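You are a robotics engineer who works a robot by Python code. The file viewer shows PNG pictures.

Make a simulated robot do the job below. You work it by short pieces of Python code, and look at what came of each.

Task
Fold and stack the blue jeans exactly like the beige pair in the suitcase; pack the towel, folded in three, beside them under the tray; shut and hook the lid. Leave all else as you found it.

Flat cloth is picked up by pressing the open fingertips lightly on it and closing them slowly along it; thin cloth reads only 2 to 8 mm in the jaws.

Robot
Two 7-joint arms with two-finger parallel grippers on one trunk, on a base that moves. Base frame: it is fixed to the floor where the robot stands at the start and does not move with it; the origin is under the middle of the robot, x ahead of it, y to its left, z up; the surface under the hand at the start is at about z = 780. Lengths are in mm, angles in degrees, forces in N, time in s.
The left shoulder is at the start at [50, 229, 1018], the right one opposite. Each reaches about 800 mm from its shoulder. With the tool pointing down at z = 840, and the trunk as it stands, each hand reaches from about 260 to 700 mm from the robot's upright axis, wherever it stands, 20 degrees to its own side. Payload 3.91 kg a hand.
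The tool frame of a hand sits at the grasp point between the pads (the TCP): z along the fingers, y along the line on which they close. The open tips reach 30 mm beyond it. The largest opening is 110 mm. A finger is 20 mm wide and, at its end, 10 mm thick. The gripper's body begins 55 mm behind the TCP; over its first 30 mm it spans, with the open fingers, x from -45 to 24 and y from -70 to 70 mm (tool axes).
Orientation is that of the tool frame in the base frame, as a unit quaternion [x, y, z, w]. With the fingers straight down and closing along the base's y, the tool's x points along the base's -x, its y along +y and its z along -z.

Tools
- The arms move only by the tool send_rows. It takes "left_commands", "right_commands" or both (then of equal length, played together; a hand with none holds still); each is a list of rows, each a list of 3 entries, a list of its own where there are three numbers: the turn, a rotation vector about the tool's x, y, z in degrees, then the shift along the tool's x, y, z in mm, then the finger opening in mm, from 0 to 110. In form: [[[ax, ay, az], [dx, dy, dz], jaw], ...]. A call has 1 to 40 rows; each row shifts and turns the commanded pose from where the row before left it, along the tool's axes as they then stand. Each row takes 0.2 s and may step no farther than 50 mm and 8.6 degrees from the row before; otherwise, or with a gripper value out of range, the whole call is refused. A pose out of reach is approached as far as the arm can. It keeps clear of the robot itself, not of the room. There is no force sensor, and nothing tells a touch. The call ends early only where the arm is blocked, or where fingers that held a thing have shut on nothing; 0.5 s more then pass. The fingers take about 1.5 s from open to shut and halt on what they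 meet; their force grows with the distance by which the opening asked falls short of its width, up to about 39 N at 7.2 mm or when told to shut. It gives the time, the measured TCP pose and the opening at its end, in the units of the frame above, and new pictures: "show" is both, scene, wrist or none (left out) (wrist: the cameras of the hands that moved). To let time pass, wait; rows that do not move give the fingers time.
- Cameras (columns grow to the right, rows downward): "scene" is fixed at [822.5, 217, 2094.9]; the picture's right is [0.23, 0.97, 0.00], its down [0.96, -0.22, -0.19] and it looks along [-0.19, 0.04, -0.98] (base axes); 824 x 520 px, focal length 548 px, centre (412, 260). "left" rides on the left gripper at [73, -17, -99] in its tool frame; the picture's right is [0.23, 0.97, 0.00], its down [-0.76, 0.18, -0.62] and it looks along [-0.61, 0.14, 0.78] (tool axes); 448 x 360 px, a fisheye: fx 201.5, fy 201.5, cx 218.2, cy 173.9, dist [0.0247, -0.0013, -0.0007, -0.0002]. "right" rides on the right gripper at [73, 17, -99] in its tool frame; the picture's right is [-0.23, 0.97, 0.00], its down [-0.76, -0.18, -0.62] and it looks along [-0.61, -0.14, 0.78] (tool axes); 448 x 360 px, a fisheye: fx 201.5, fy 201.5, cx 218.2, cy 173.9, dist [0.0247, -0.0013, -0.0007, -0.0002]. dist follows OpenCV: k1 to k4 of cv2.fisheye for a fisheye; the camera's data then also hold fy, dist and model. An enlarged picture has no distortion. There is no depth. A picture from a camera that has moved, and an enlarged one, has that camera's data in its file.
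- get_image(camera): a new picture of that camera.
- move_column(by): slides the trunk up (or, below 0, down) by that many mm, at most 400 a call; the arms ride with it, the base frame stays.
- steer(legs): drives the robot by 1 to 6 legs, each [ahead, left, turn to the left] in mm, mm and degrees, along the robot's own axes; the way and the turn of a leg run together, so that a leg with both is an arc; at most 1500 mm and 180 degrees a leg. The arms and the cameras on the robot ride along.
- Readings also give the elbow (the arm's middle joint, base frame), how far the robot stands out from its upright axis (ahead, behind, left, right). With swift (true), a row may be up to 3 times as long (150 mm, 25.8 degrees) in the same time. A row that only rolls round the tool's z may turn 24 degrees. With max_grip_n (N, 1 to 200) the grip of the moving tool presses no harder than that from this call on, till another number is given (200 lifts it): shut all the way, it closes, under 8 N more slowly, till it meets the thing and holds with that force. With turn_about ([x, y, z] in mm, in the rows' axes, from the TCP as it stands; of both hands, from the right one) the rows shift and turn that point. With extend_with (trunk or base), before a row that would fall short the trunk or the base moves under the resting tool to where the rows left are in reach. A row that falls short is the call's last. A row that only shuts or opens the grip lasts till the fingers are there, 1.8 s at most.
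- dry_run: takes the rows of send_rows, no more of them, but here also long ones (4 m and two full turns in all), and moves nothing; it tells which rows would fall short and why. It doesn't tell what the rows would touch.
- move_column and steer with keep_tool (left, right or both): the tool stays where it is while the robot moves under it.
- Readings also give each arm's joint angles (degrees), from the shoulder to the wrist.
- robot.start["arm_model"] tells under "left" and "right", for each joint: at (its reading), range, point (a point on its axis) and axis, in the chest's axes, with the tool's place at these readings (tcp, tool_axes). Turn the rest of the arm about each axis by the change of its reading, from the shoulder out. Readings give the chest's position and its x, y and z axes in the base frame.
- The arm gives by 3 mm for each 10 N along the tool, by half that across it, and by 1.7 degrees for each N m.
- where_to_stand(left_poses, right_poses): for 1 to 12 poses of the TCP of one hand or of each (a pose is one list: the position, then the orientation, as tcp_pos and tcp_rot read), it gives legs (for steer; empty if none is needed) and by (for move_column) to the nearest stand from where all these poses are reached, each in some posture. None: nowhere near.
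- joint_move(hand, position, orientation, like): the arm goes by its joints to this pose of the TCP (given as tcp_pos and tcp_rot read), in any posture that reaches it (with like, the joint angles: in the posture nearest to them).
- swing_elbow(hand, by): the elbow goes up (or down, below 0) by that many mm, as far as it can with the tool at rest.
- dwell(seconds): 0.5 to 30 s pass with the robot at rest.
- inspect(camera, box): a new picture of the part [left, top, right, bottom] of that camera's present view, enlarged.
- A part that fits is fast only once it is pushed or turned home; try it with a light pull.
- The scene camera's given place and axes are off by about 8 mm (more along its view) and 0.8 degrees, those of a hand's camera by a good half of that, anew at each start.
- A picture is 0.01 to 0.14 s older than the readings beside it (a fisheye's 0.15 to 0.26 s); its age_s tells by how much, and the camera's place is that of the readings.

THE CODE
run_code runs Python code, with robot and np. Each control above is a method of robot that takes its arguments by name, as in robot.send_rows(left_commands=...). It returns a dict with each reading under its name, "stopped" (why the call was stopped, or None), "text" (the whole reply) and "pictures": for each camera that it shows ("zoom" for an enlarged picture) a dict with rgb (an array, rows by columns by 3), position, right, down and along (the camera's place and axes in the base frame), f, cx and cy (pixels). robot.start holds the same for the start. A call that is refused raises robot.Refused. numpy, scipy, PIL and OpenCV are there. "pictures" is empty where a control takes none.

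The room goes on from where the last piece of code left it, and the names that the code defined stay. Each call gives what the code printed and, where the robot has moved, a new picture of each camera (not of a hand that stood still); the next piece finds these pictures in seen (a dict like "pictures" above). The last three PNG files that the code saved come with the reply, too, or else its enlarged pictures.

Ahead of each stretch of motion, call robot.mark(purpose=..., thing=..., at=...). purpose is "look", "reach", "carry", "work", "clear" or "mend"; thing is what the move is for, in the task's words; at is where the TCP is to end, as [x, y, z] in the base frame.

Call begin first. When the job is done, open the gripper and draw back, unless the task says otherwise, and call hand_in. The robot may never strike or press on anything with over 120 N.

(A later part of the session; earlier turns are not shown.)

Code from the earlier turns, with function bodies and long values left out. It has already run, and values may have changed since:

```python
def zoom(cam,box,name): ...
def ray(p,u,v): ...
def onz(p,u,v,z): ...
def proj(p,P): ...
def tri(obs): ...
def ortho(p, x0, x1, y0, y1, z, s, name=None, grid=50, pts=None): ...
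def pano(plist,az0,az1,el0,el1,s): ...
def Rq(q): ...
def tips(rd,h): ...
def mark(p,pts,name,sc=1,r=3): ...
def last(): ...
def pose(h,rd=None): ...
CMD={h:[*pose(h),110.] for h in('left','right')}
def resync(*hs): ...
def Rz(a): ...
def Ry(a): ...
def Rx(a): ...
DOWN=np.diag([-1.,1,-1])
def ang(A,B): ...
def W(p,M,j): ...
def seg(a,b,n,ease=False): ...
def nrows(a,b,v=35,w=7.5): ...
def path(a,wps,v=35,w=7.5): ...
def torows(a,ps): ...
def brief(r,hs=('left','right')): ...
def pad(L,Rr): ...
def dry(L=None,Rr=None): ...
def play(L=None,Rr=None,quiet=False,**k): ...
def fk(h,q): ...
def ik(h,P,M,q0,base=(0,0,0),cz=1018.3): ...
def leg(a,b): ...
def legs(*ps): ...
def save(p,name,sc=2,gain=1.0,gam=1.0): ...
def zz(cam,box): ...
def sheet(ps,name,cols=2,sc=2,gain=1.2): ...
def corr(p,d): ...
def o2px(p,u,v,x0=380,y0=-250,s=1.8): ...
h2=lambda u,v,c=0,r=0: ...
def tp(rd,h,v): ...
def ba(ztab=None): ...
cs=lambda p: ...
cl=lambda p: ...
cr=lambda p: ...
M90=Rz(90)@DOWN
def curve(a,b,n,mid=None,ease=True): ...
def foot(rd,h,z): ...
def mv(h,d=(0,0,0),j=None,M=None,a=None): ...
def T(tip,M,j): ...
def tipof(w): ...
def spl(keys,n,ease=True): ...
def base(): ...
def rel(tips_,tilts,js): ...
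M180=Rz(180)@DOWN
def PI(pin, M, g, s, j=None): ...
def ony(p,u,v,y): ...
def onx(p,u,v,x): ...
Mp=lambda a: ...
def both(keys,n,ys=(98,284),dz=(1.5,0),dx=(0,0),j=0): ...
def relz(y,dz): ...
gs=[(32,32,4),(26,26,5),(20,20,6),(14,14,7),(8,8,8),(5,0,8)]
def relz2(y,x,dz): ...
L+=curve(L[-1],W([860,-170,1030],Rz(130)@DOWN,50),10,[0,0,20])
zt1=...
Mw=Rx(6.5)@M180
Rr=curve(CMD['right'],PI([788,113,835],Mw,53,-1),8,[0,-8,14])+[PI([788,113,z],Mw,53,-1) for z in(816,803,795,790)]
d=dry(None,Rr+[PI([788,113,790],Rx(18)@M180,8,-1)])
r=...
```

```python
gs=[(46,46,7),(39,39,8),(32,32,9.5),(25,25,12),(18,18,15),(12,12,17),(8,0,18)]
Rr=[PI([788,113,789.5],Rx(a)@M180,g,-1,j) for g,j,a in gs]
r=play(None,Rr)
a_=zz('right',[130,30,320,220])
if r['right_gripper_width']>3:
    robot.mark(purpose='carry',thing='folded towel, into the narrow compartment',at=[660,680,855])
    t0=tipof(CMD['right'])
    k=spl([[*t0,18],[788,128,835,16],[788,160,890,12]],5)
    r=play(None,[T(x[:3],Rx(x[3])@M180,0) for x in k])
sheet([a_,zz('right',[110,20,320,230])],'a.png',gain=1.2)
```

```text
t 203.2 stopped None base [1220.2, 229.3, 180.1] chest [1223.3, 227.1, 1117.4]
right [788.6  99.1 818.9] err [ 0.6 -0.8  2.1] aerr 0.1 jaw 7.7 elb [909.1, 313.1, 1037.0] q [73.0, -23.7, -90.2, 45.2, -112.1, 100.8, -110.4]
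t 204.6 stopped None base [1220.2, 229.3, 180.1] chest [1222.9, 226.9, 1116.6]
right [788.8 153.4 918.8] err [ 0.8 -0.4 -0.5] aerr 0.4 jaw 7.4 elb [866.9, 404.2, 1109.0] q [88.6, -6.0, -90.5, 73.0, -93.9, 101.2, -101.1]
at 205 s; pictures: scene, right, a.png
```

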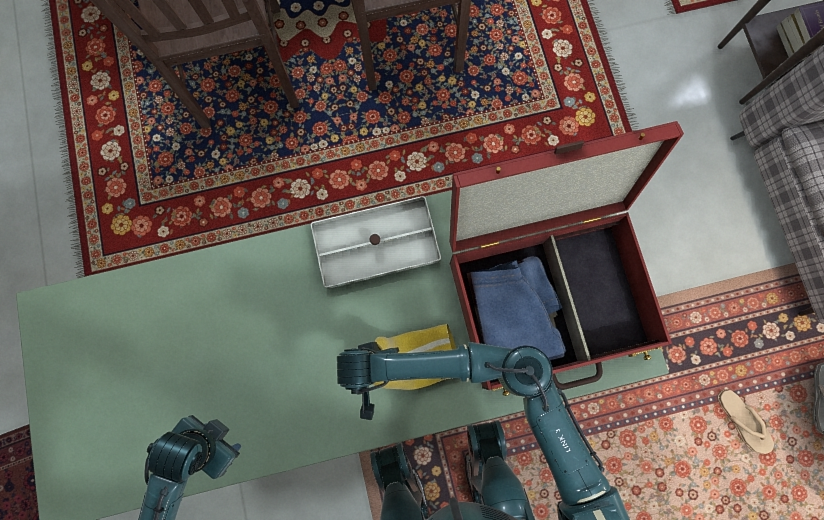

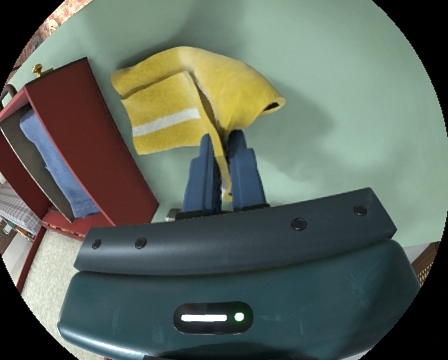

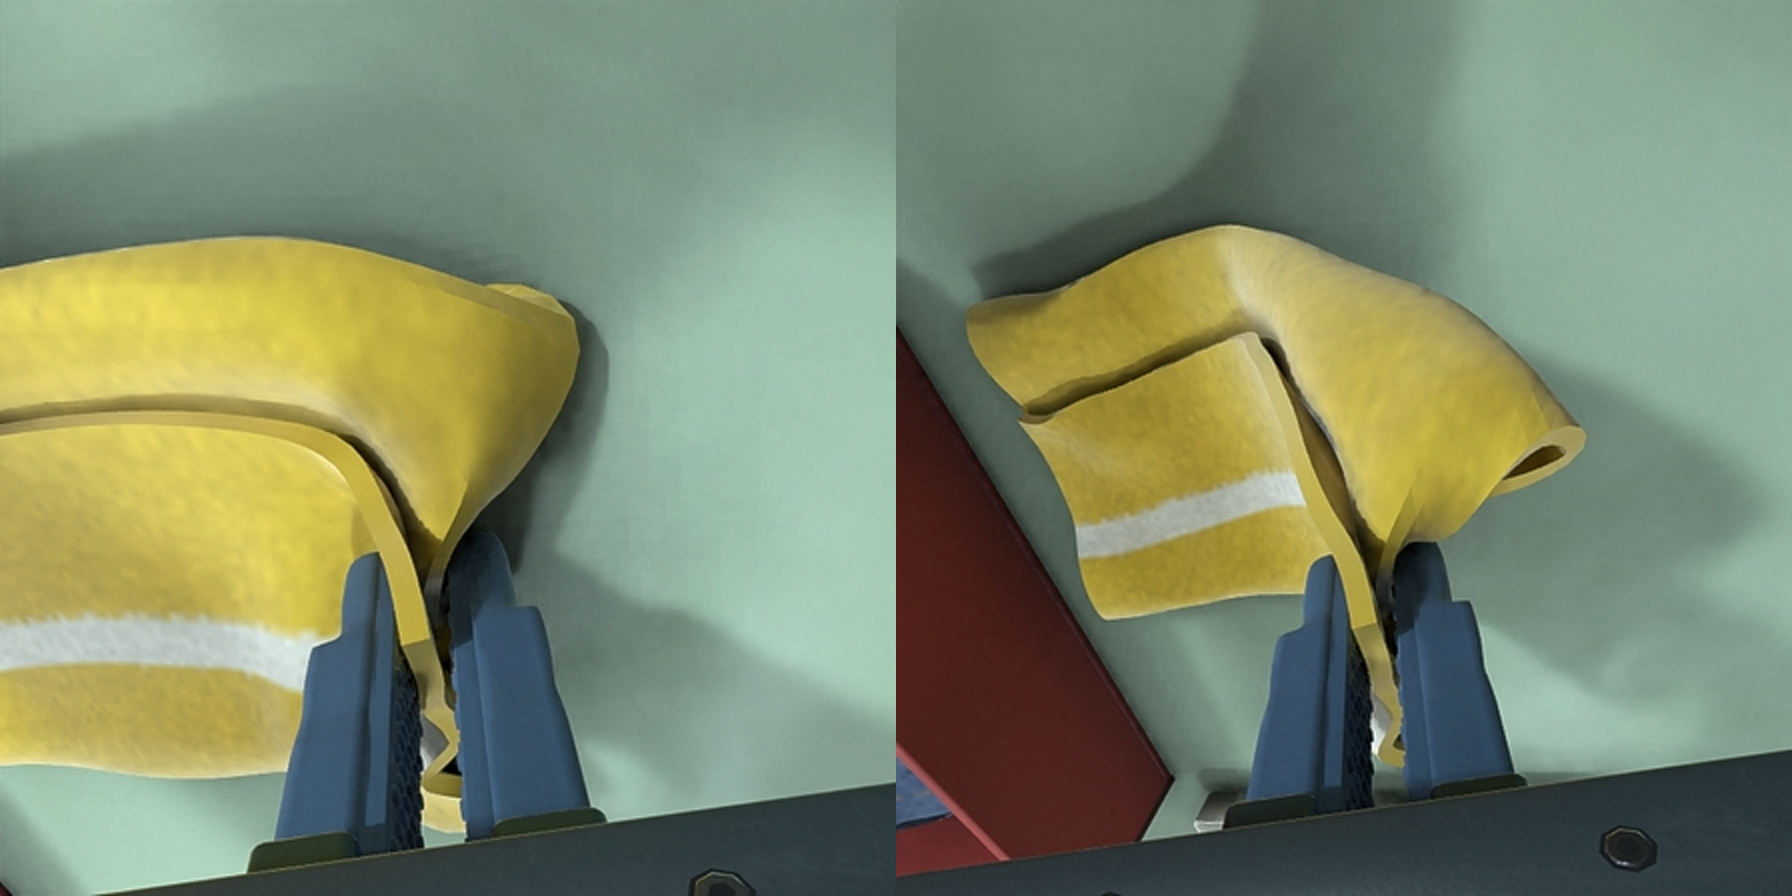

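```python
t0=tipof(CMD['right'])
k=spl([[*t0,12,180],[788,215,965,7,180],[790,262,1035,2,177],[795,290,1108,0,165],[812,390,1146,0,138],[838,560,1148,0,108],[850,680,1138,0,90]],30)
Rr=[T(x[:3],Rx(x[3])@Rz(x[4])@DOWN,0) for x in k]
d=dry(None,Rr+[T([862,680,1010],M90,0),T([655,680,825],M90,0)])
print(max(np.linalg.norm(x[1]) for x in torows(CMD['right'],Rr)),max(np.linalg.norm(x[0]) for x in torows(CMD['right'],Rr)))
if 'every row is in reach' in d['text']:
    r=play(None,Rr)
    robot.dwell(seconds=0.5)
    zs9=zz('scene',[540,220,720,380]);save(zs9,'a.png',1.7,1.3)
    zr9=zz('right',[110,0,330,220]);save(zr9,'b.png',2,1.3)
```

```text
every row is in reach
42.084807436888674 7.4429
t 211.1 stopped None base [1220.2, 229.3, 180.1] chest [1222.9, 227.1, 1116.8]
right [ 851.3  680.  1168.3] err [1.3 0.  0.3] aerr 0.4 jaw 7.2 elb [1113.2, 741.0, 1225.1] q [156.9, 69.6, -128.9, 90.0, -69.7, 115.2, -72.7]
at 213 s; pictures: scene, right, a.png, b.png
```

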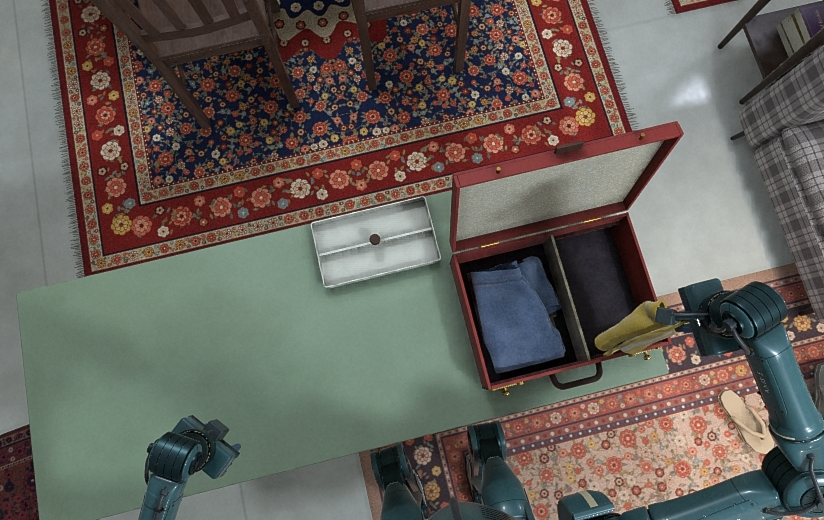

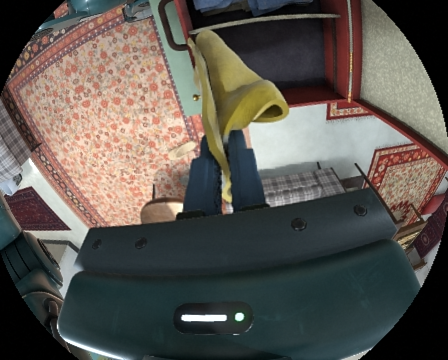

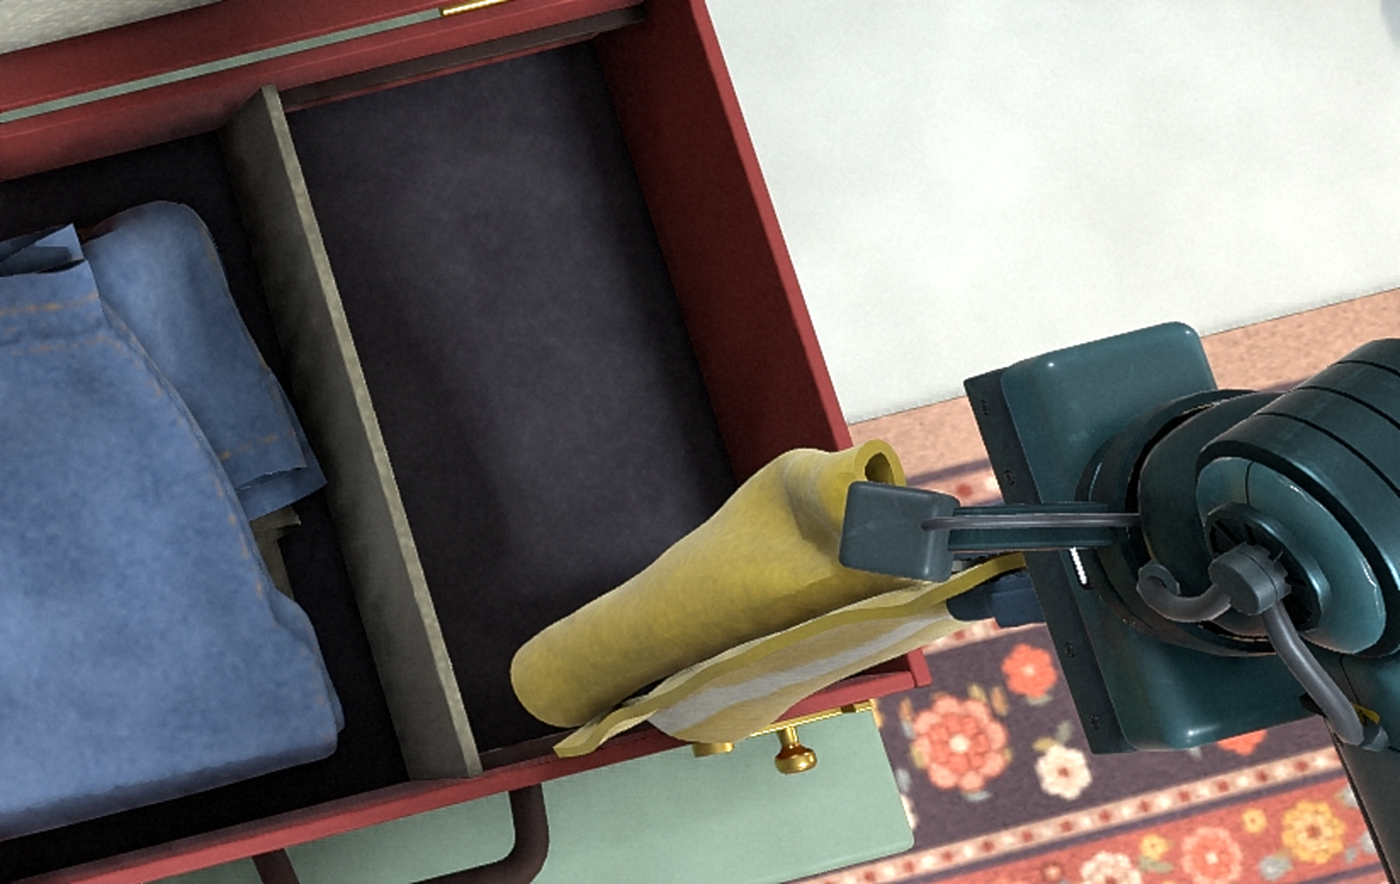

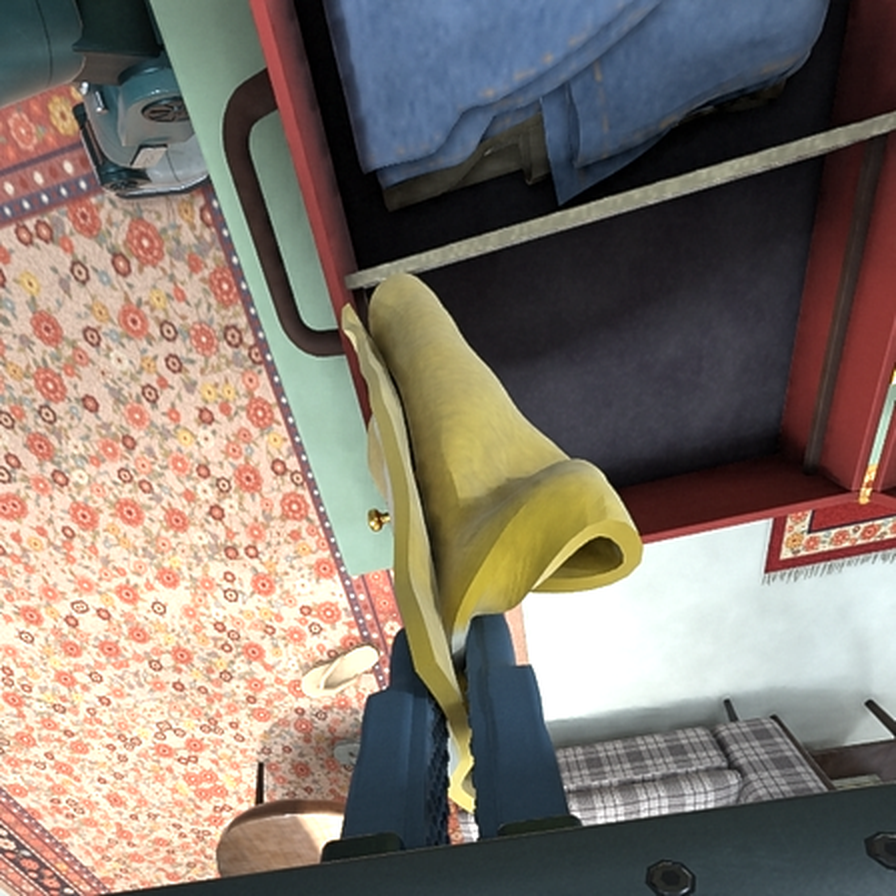

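```python
print('flap corner',tri([(cs(zs9),557/1.7,749/1.7),(cr(zr9),347/2,308/2)]))
print('fold1 bottom',tri([(cs(zs9),512/1.7,675/1.7),(cr(zr9),402/2,274/2)]))
print('fold2 bottom',tri([(cs(zs9),715/1.7,742/1.7),(cr(zr9),374/2,470/2)]))
print('wing',tri([(cs(zs9),875/1.7,442/1.7),(cr(zr9),640/2,550/2)]))
print([onz(cs(zs9),u/1.7,v/1.7,925).round() for u,v in((557,749),(512,675),(560,726),(540,630),(715,742))])
```

```text
flap corner (array([882.35554496, 601.23511777, 949.07487925]), [2.9, 2.9])
fold1 bottom (array([853.20403496, 594.70989972, 946.60856198]), [1.8, 1.8])
fold2 bottom (array([899.78313129, 683.78970157, 885.40701085]), [1.8, 1.8])
wing (array([ 806.72009693,  652.99968633, 1165.3069813 ]), [0.7, 0.7])
[array([887., 610., 925.]), array([856., 602., 925.]), array([879., 614., 925.]), array([842., 618., 925.]), array([899., 669., 925.])]
at 213 s; pictures: none, as the robot has not moved
```

```python
t0=tipof(CMD['right'])
k1=spl([[*t0,90],[830,694,1122,97],[830,696,1075,100],[838,695,1035,100],[846,694,1010,100]],10)
Rr=[T(x[:3],Rz(x[3])@DOWN,0) for x in k1]
r=play(None,Rr)
zs9=zz('scene',[540,220,720,380]);save(zs9,'a.png',1.7,1.5)
zr9=zz('right',[110,0,330,220]);save(zr9,'b.png',2,1.3)
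```

```text
t 215.4 stopped None base [1220.2, 229.3, 180.1] chest [1222.8, 227.0, 1116.4]
right [ 847.   693.4 1040. ] err [ 1.  -0.6  0. ] aerr 0.3 jaw 7.2 elb [1129.0, 760.9, 1154.0] q [142.8, 82.5, -126.9, 101.1, -81.1, 104.2, -82.5]
at 216 s; pictures: scene, right, a.png, b.png
```

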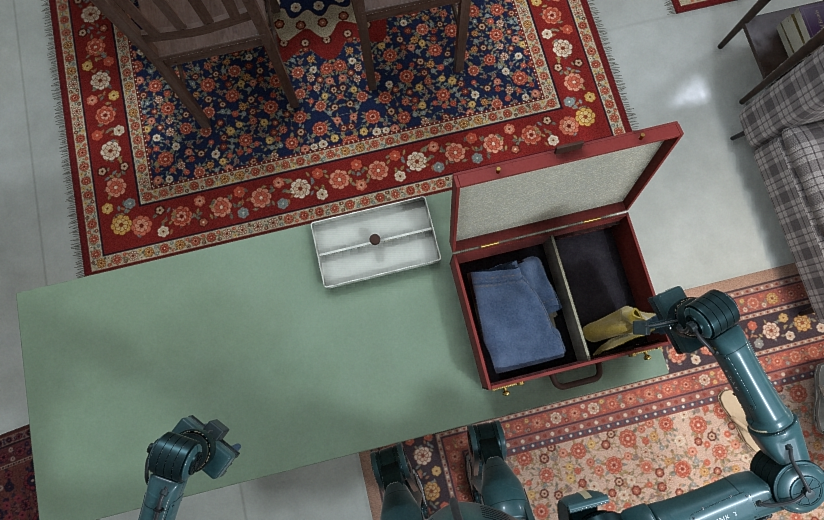

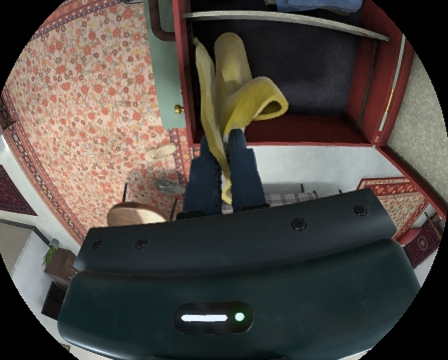

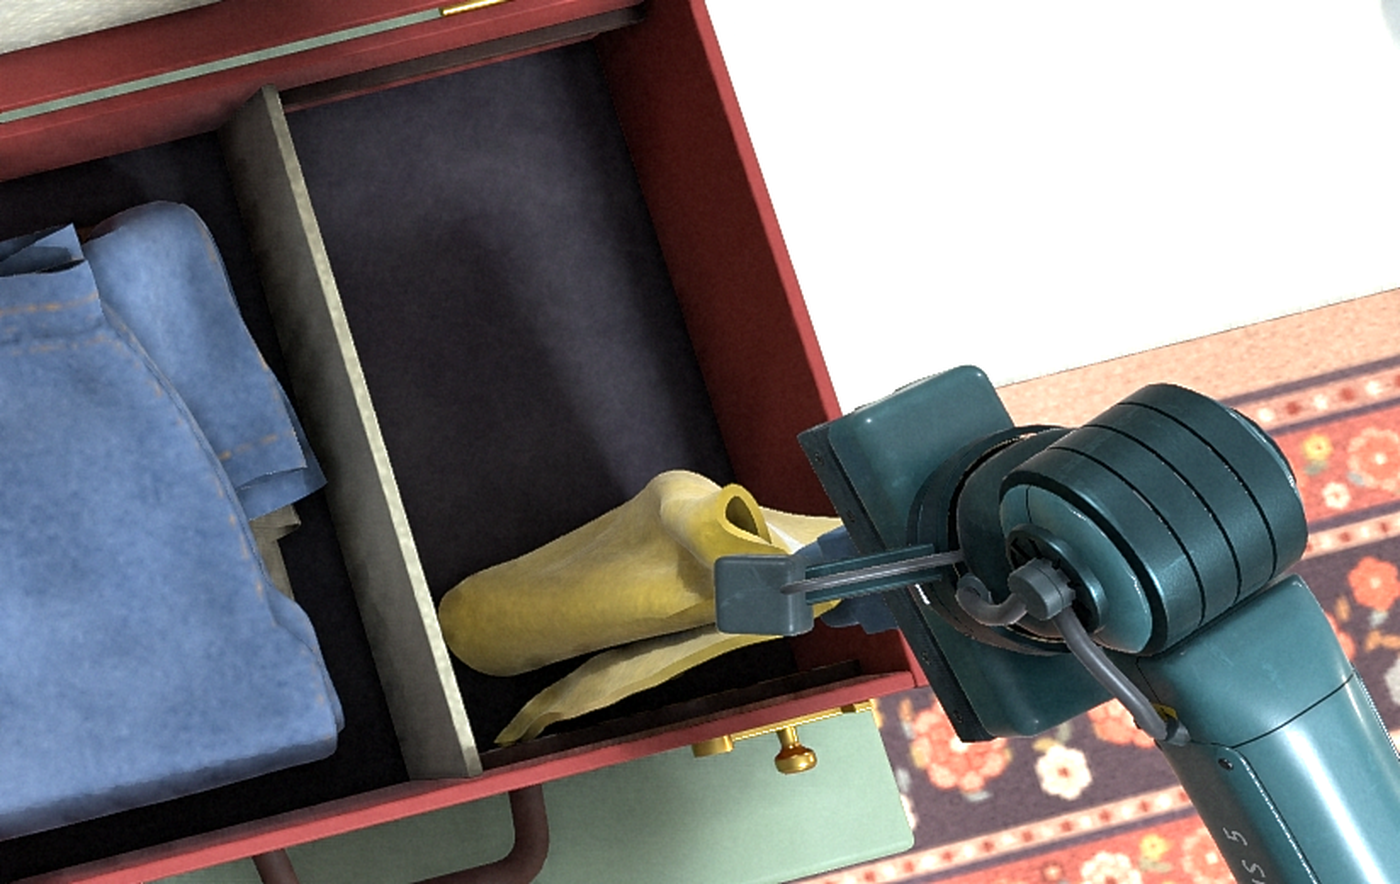

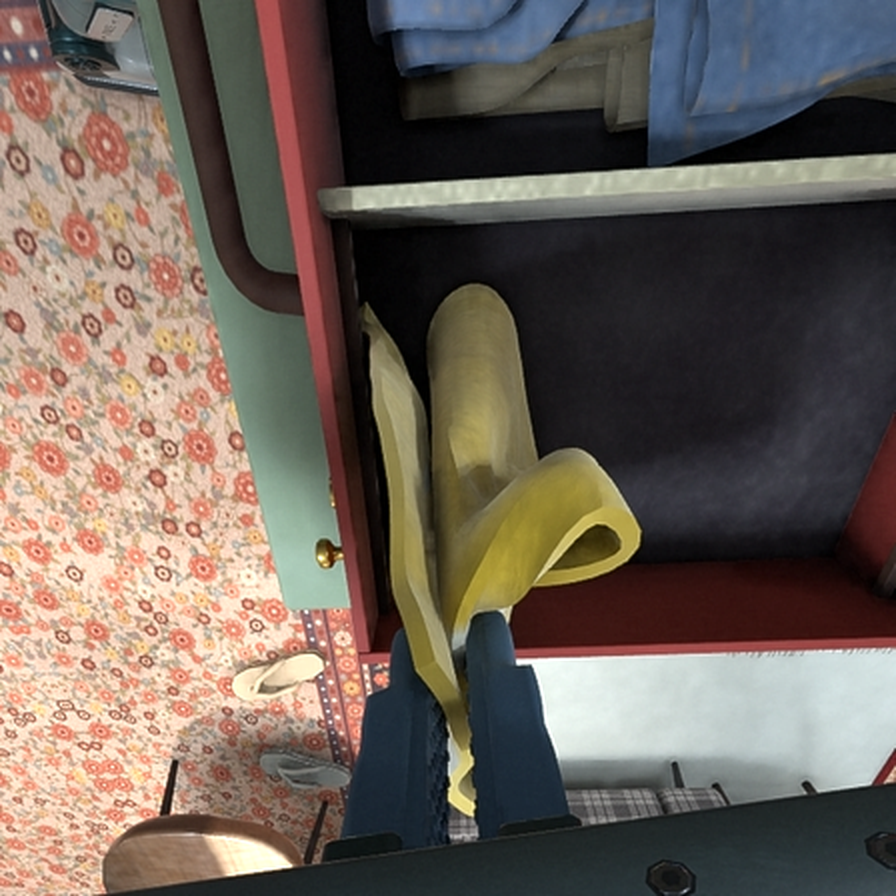

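```python
t0=tipof(CMD['right'])
k2=spl([[*t0,100],[842,693,992,96],[818,691,962,93],[775,688,917,91],[727,685,868,90],[690,684,836,90],[672,684,825,90]],16)
Rr=[T(x[:3],Rz(x[3])@DOWN,0) for x in k2]
d=dry(None,Rr)
if 'every row is in reach' in d['text']:
    r=play(None,Rr)
    zs9=zz('scene',[540,220,720,380]);save(zs9,'a.png',1.7,1.5)
    zr9=zz('right',[30,0,330,230]);save(zr9,'b.png',2.5,1.3)
```

```text
every row is in reach
t 219.6 stopped None base [1220.2, 229.3, 180.1] chest [1222.7, 227.0, 1116.2]
right [672.7 683.4 855.9] err [ 0.7 -0.6  0.9] aerr 0.4 jaw 7.2 elb [960.0, 680.8, 1137.0] q [98.5, 49.5, -122.9, 57.9, -70.8, 71.0, -86.6]
at 220 s; pictures: scene, right, a.png, b.png
```

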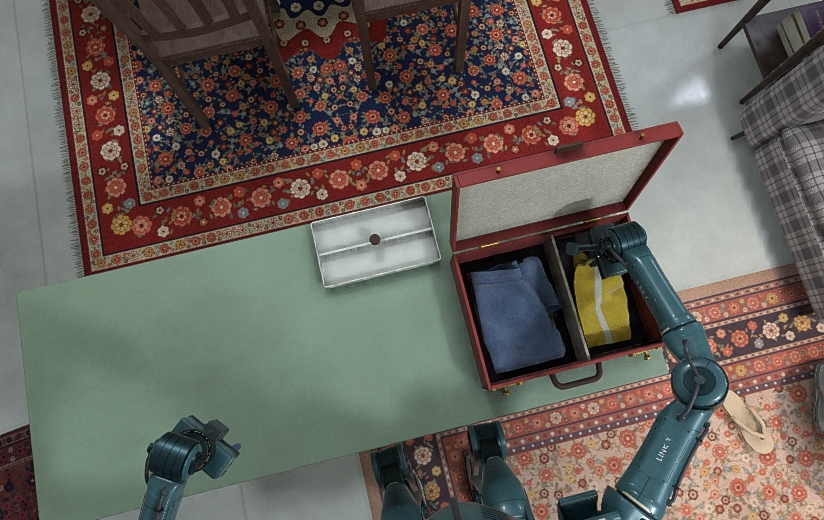

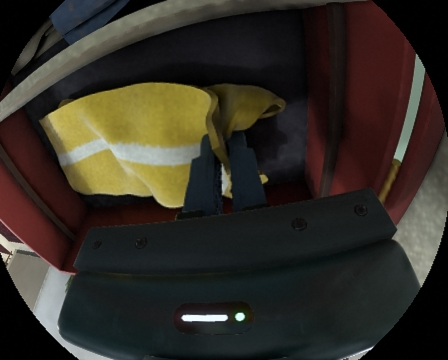

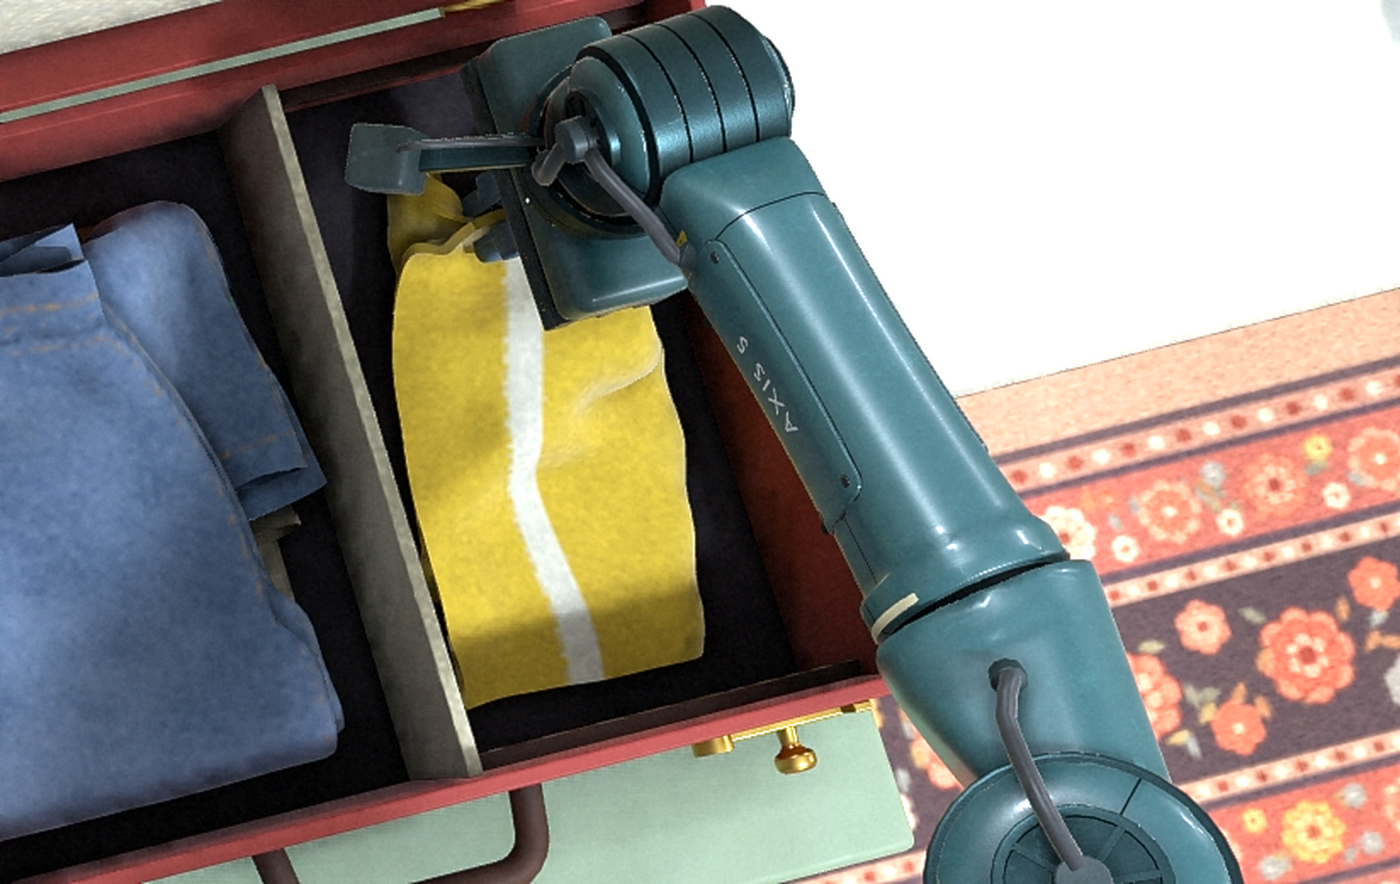

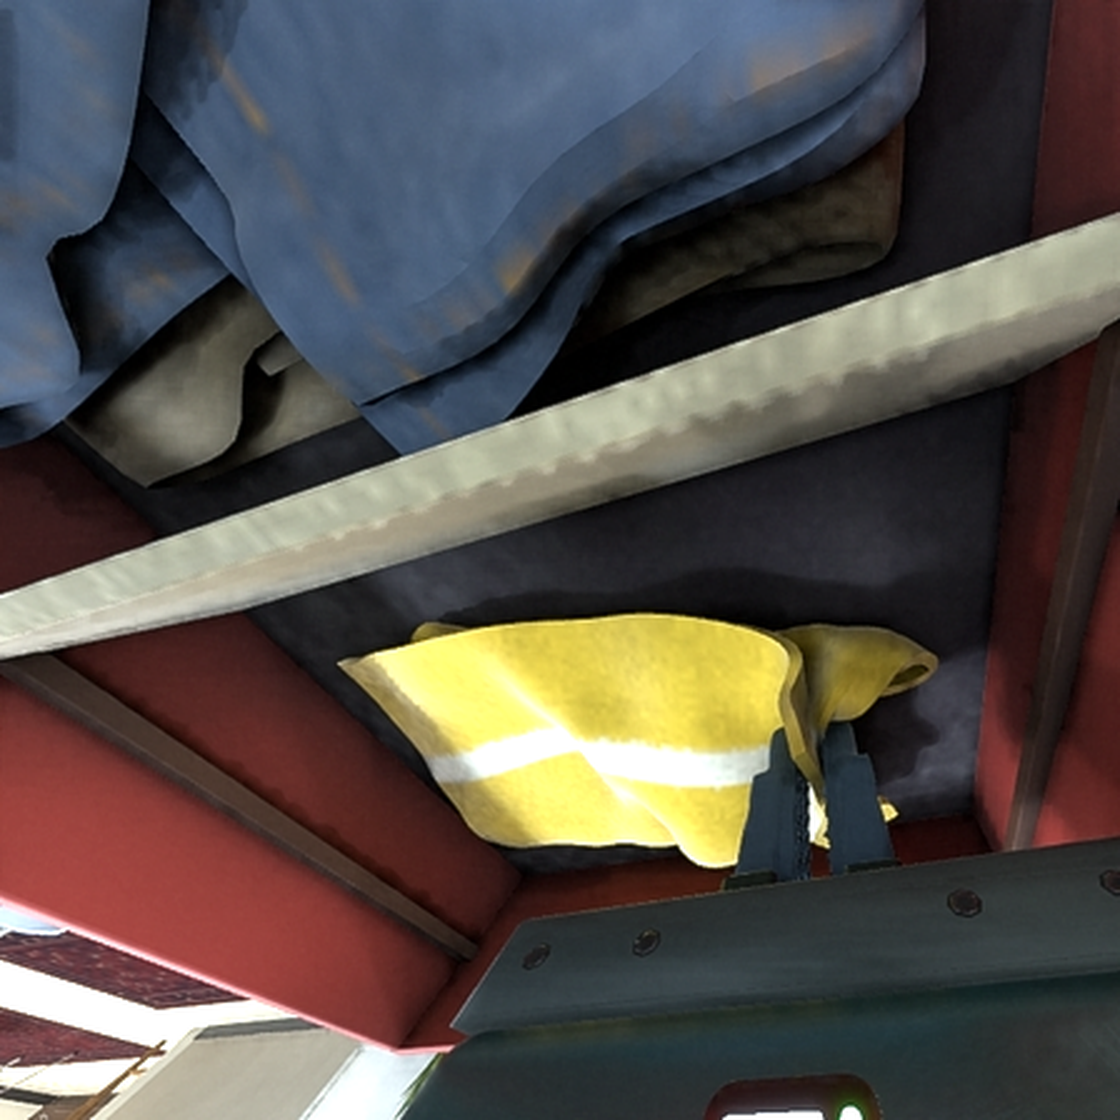

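```python
Rr=[T([667,680,825],M90,0),T([663,676,827],M90,0),T([659,676,828],M90,18),T([654,676,829],M90,30),T([648,676,833],M90,36),T([644,676,848],M90,38),T([646,674,875],M90,40),T([654,668,910],M90,42)]
robot.mark(purpose='clear',thing='towel in the suitcase',at=[700,420,1010])
Rr+=curve(Rr[-1],W([715,400,1015],Rz(110)@DOWN,50),9,[15,20,28])
d=dry(None,Rr)
if 'every row is in reach' in d['text']:
    r=play(None,Rr)
    zs9=zz('scene',[540,210,690,370]);p=cs(zs9);p['rgb']=np.clip(p['rgb']*1.4,0,255).astype(np.uint8)
    ortho(p,580,910,570,800,805,3.2,'a.png',grid=20)
```

```text
every row is in reach
t 223.6 stopped None base [1220.2, 229.3, 180.1] chest [1222.8, 227.1, 1116.4]
right [ 716.3  399.6 1015.3] err [ 1.3 -0.4  0.3] aerr 0.2 jaw 49.9 elb [928.9, 610.0, 1232.9] q [117.2, 33.1, -114.0, 87.5, -67.1, 83.2, -61.6]
at 224 s; pictures: scene, right, a.png
```

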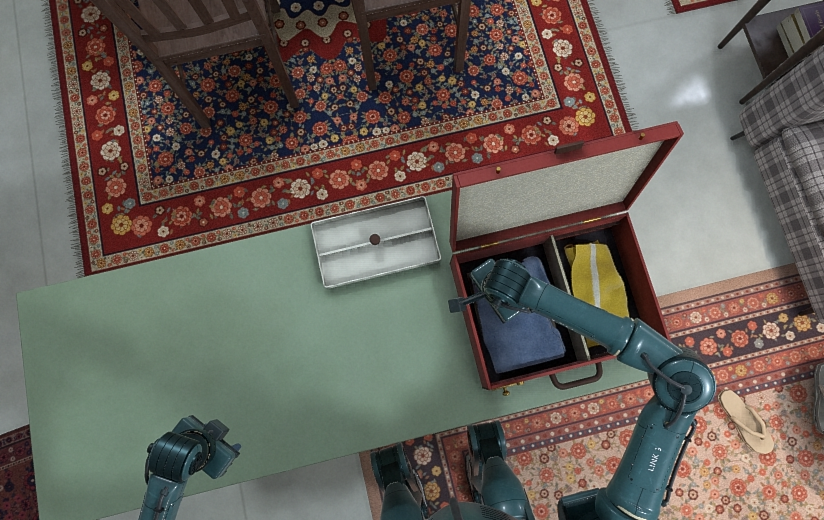

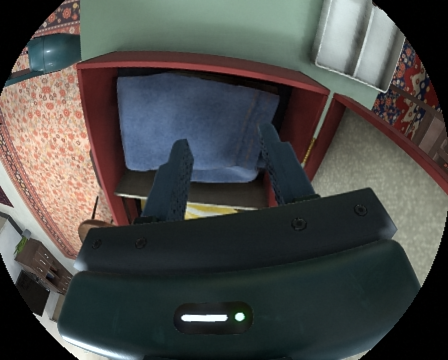

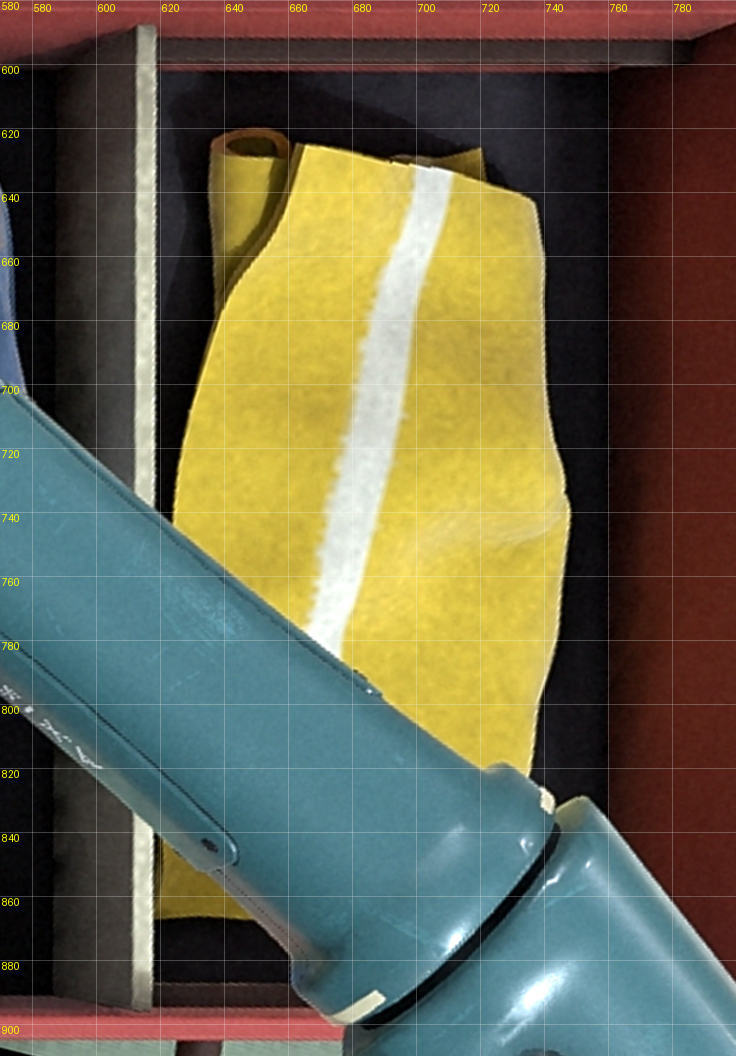

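```python
robot.mark(purpose='reach',thing='tray, its knob',at=[501,196,835])
Rr=curve(CMD['right'],W([900,500,1030],Rz(150)@DOWN,70),11,[0,0,10])
L=curve(CMD['left'],W([625,-30,925],M90,56),11,[0,0,20])
d=dry(L,Rr)
for b in((1125,450,180),):
    q,e,pts=ik('left',[501,196,828],M90,last()['left_joint angles'],b,1117);print(q.round(),e)
    for P,yaw in(([640,200,1000],90),([760,350,1000],135),([745,680,1000],180),([745,680,895],180)):
        q,e,pts=ik('left',P,Rz(yaw)@DOWN,q,b,1117);print(q.round(),round(e,1),pts[3].round())
if 'every row is in reach' in d['text']:
    r=play(L,Rr)
    zs9=zz('scene',[540,210,690,370]);p=cs(zs9);p['rgb']=np.clip(p['rgb']*1.4,0,255).astype(np.uint8)
    ortho(p,580,910,570,800,805,3.2,'a.png',grid=20)
```

```text
every row is in reach
[  86.   23. -105.   43.  100.  -76.  -71.] 0.04273263815791269
[ 108.   49. -101.   95.  102.  -91.  -45.] 0.0 [8.650e+02 1.000e+00 1.179e+03]
[ 114.   35. -103.  118.  109.  -82.   35.] 0.0 [ 831.   60. 1223.]
[102. -22. -90.  62. 102. -87.  84.] 20.9 [ 802.  356. 1178.]
[ 84. -22. -90.  63.  84. -86.  85.] 20.1 [ 796.  356. 1089.]
t 226.3 stopped None base [1220.2, 229.3, 180.1] chest [1223.1, 226.8, 1117.6]
left [625.1 -30.9 924.4] err [ 0.1 -0.9 -0.6] aerr 0.3 jaw 55.9 elb [900.1, -147.1, 1152.0] q [98.4, 31.4, -108.0, 60.1, 103.2, -81.8, -63.3]
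right [ 901.   499.2 1030.8] err [ 1.  -0.8  0.8] aerr 0.1 jaw 69.1 elb [1076.0, 742.1, 1189.1] q [129.6, 70.6, -111.0, 129.9, -69.6, 94.7, -92.2]
at 226 s; pictures: scene, right, left, a.png
```

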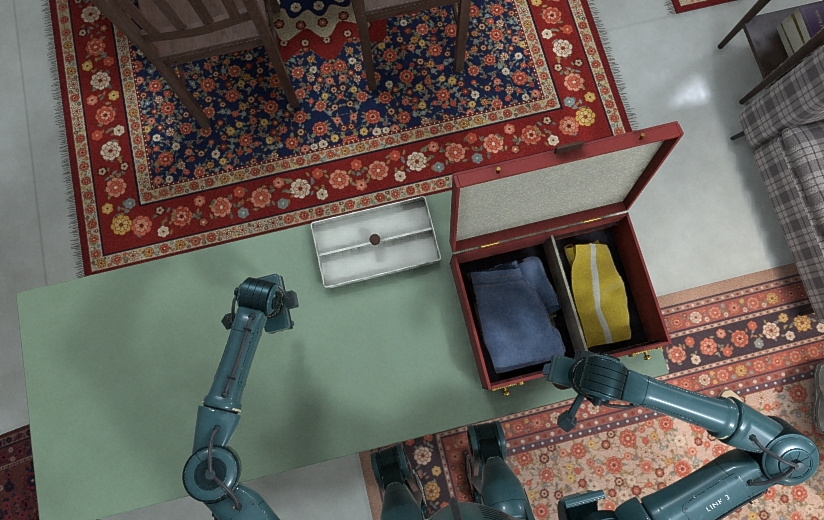

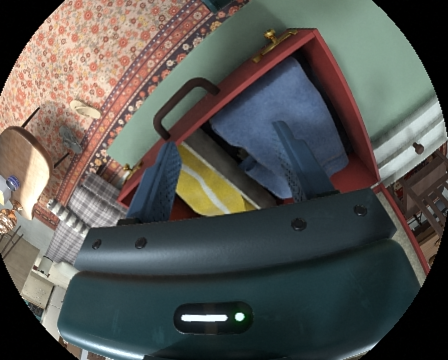

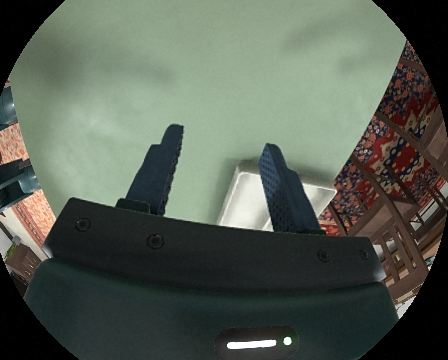

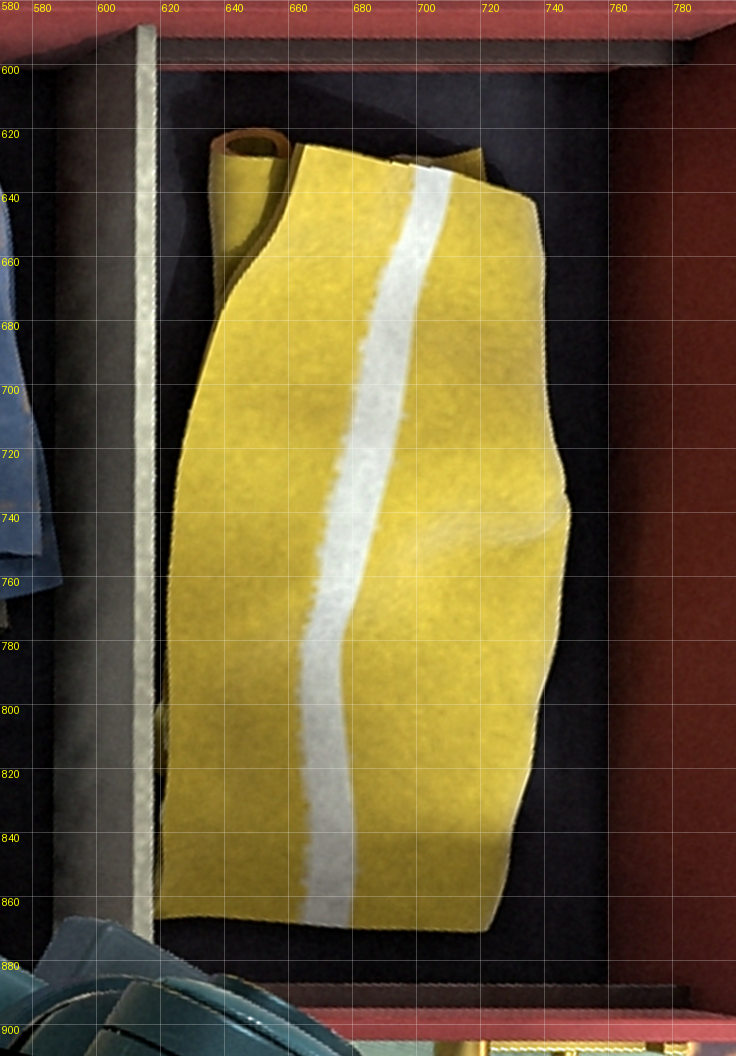

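```python
print(CMD)
p=robot.get_image(camera='scene')['pictures']['scene']
save(p,'s0.png',2,1.0)
```

```text
{'left': [array([625., -30., 925.]), array([[-4.85567175e-16, -1.00000000e+00, -1.52519412e-17],
       [-1.00000000e+00,  3.60730313e-16,  1.17446317e-18],
       [-8.90406785e-18, -1.24385952e-17, -1.00000000e+00]]), 56.0], 'right': [array([ 900.,  500., 1030.]), array([[ 0.8660254, -0.5      ,  0.       ],
       [-0.5      , -0.8660254,  0.       ],
       [ 0.       ,  0.       , -1.       ]]), 70.0]}
at 226 s; pictures: s0.png
```

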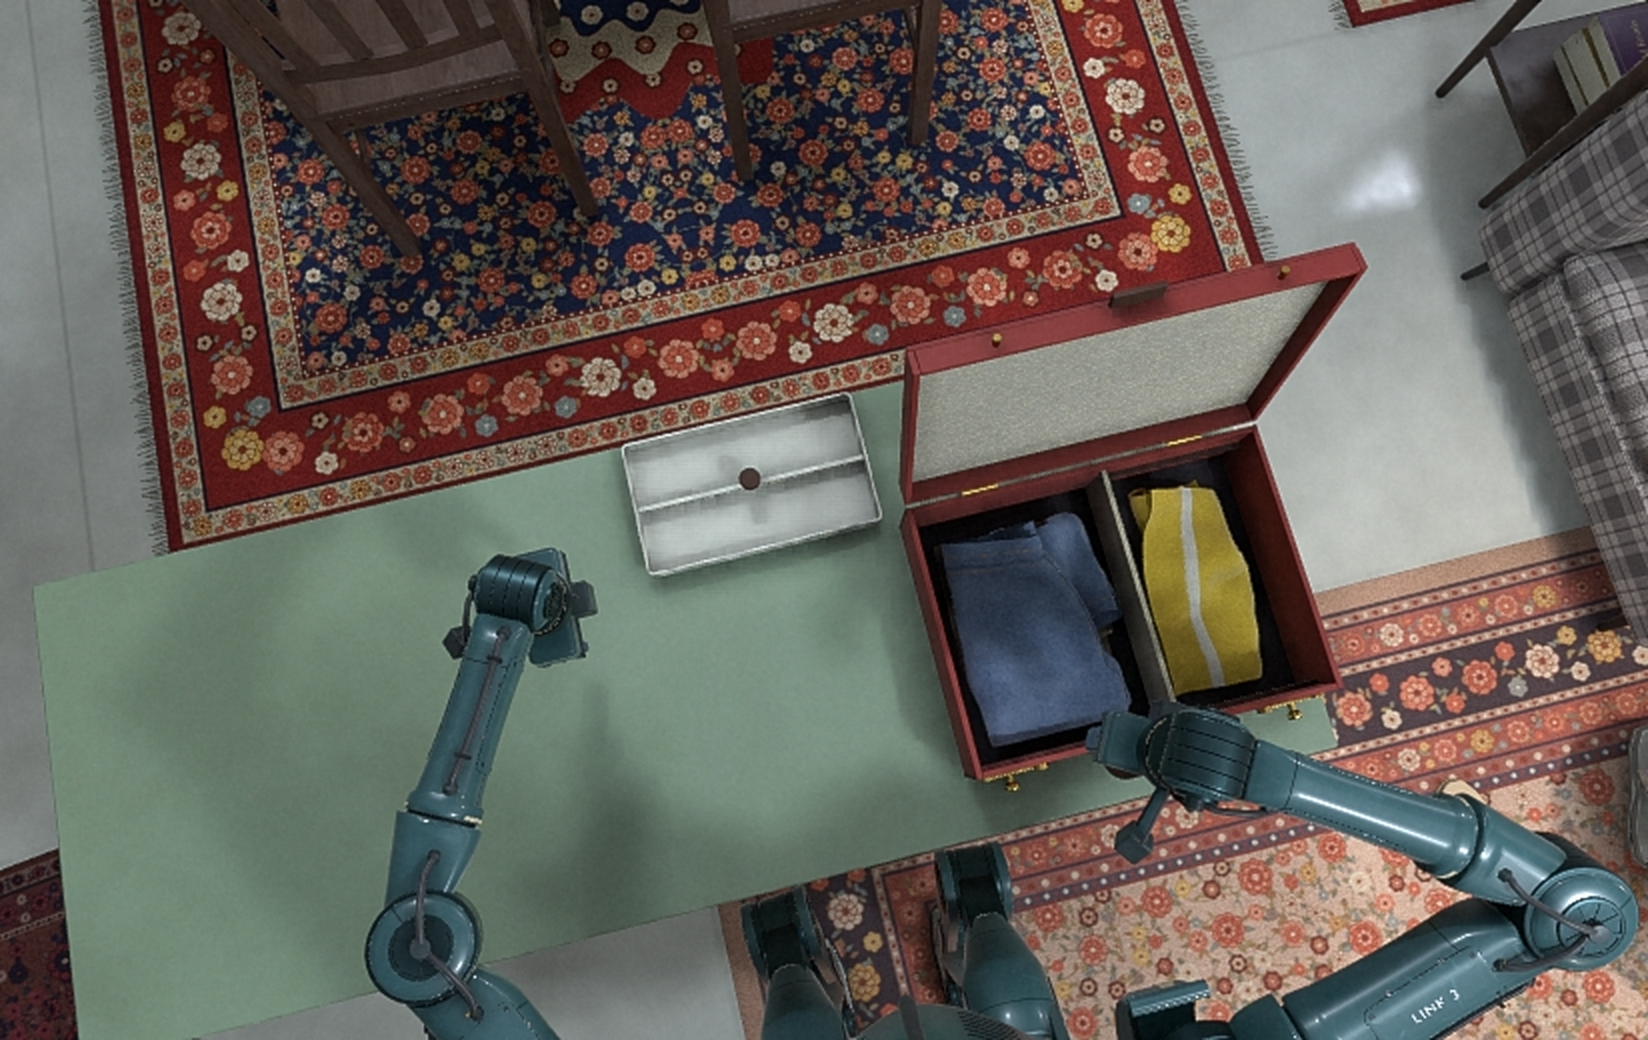

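```python
ts=cs(zz('scene',[300,180,460,300]))
save(ts,'ts.png',1.5,1.0)
print(ts['rgb'].shape)
pl=cl(robot.get_image(camera='left')['pictures']['left']); pr=cr(robot.get_image(camera='right')['pictures']['right'])
sheet([pl,pr],'w.png',2,2,1.2)
cs_=cs(zz('scene',[530,200,690,370]))
save(cs_,'cs.png',1.5,1.5,0.7)
```

```text
(520, 824, 3)
at 226 s; pictures: ts.png, w.png, cs.png
```

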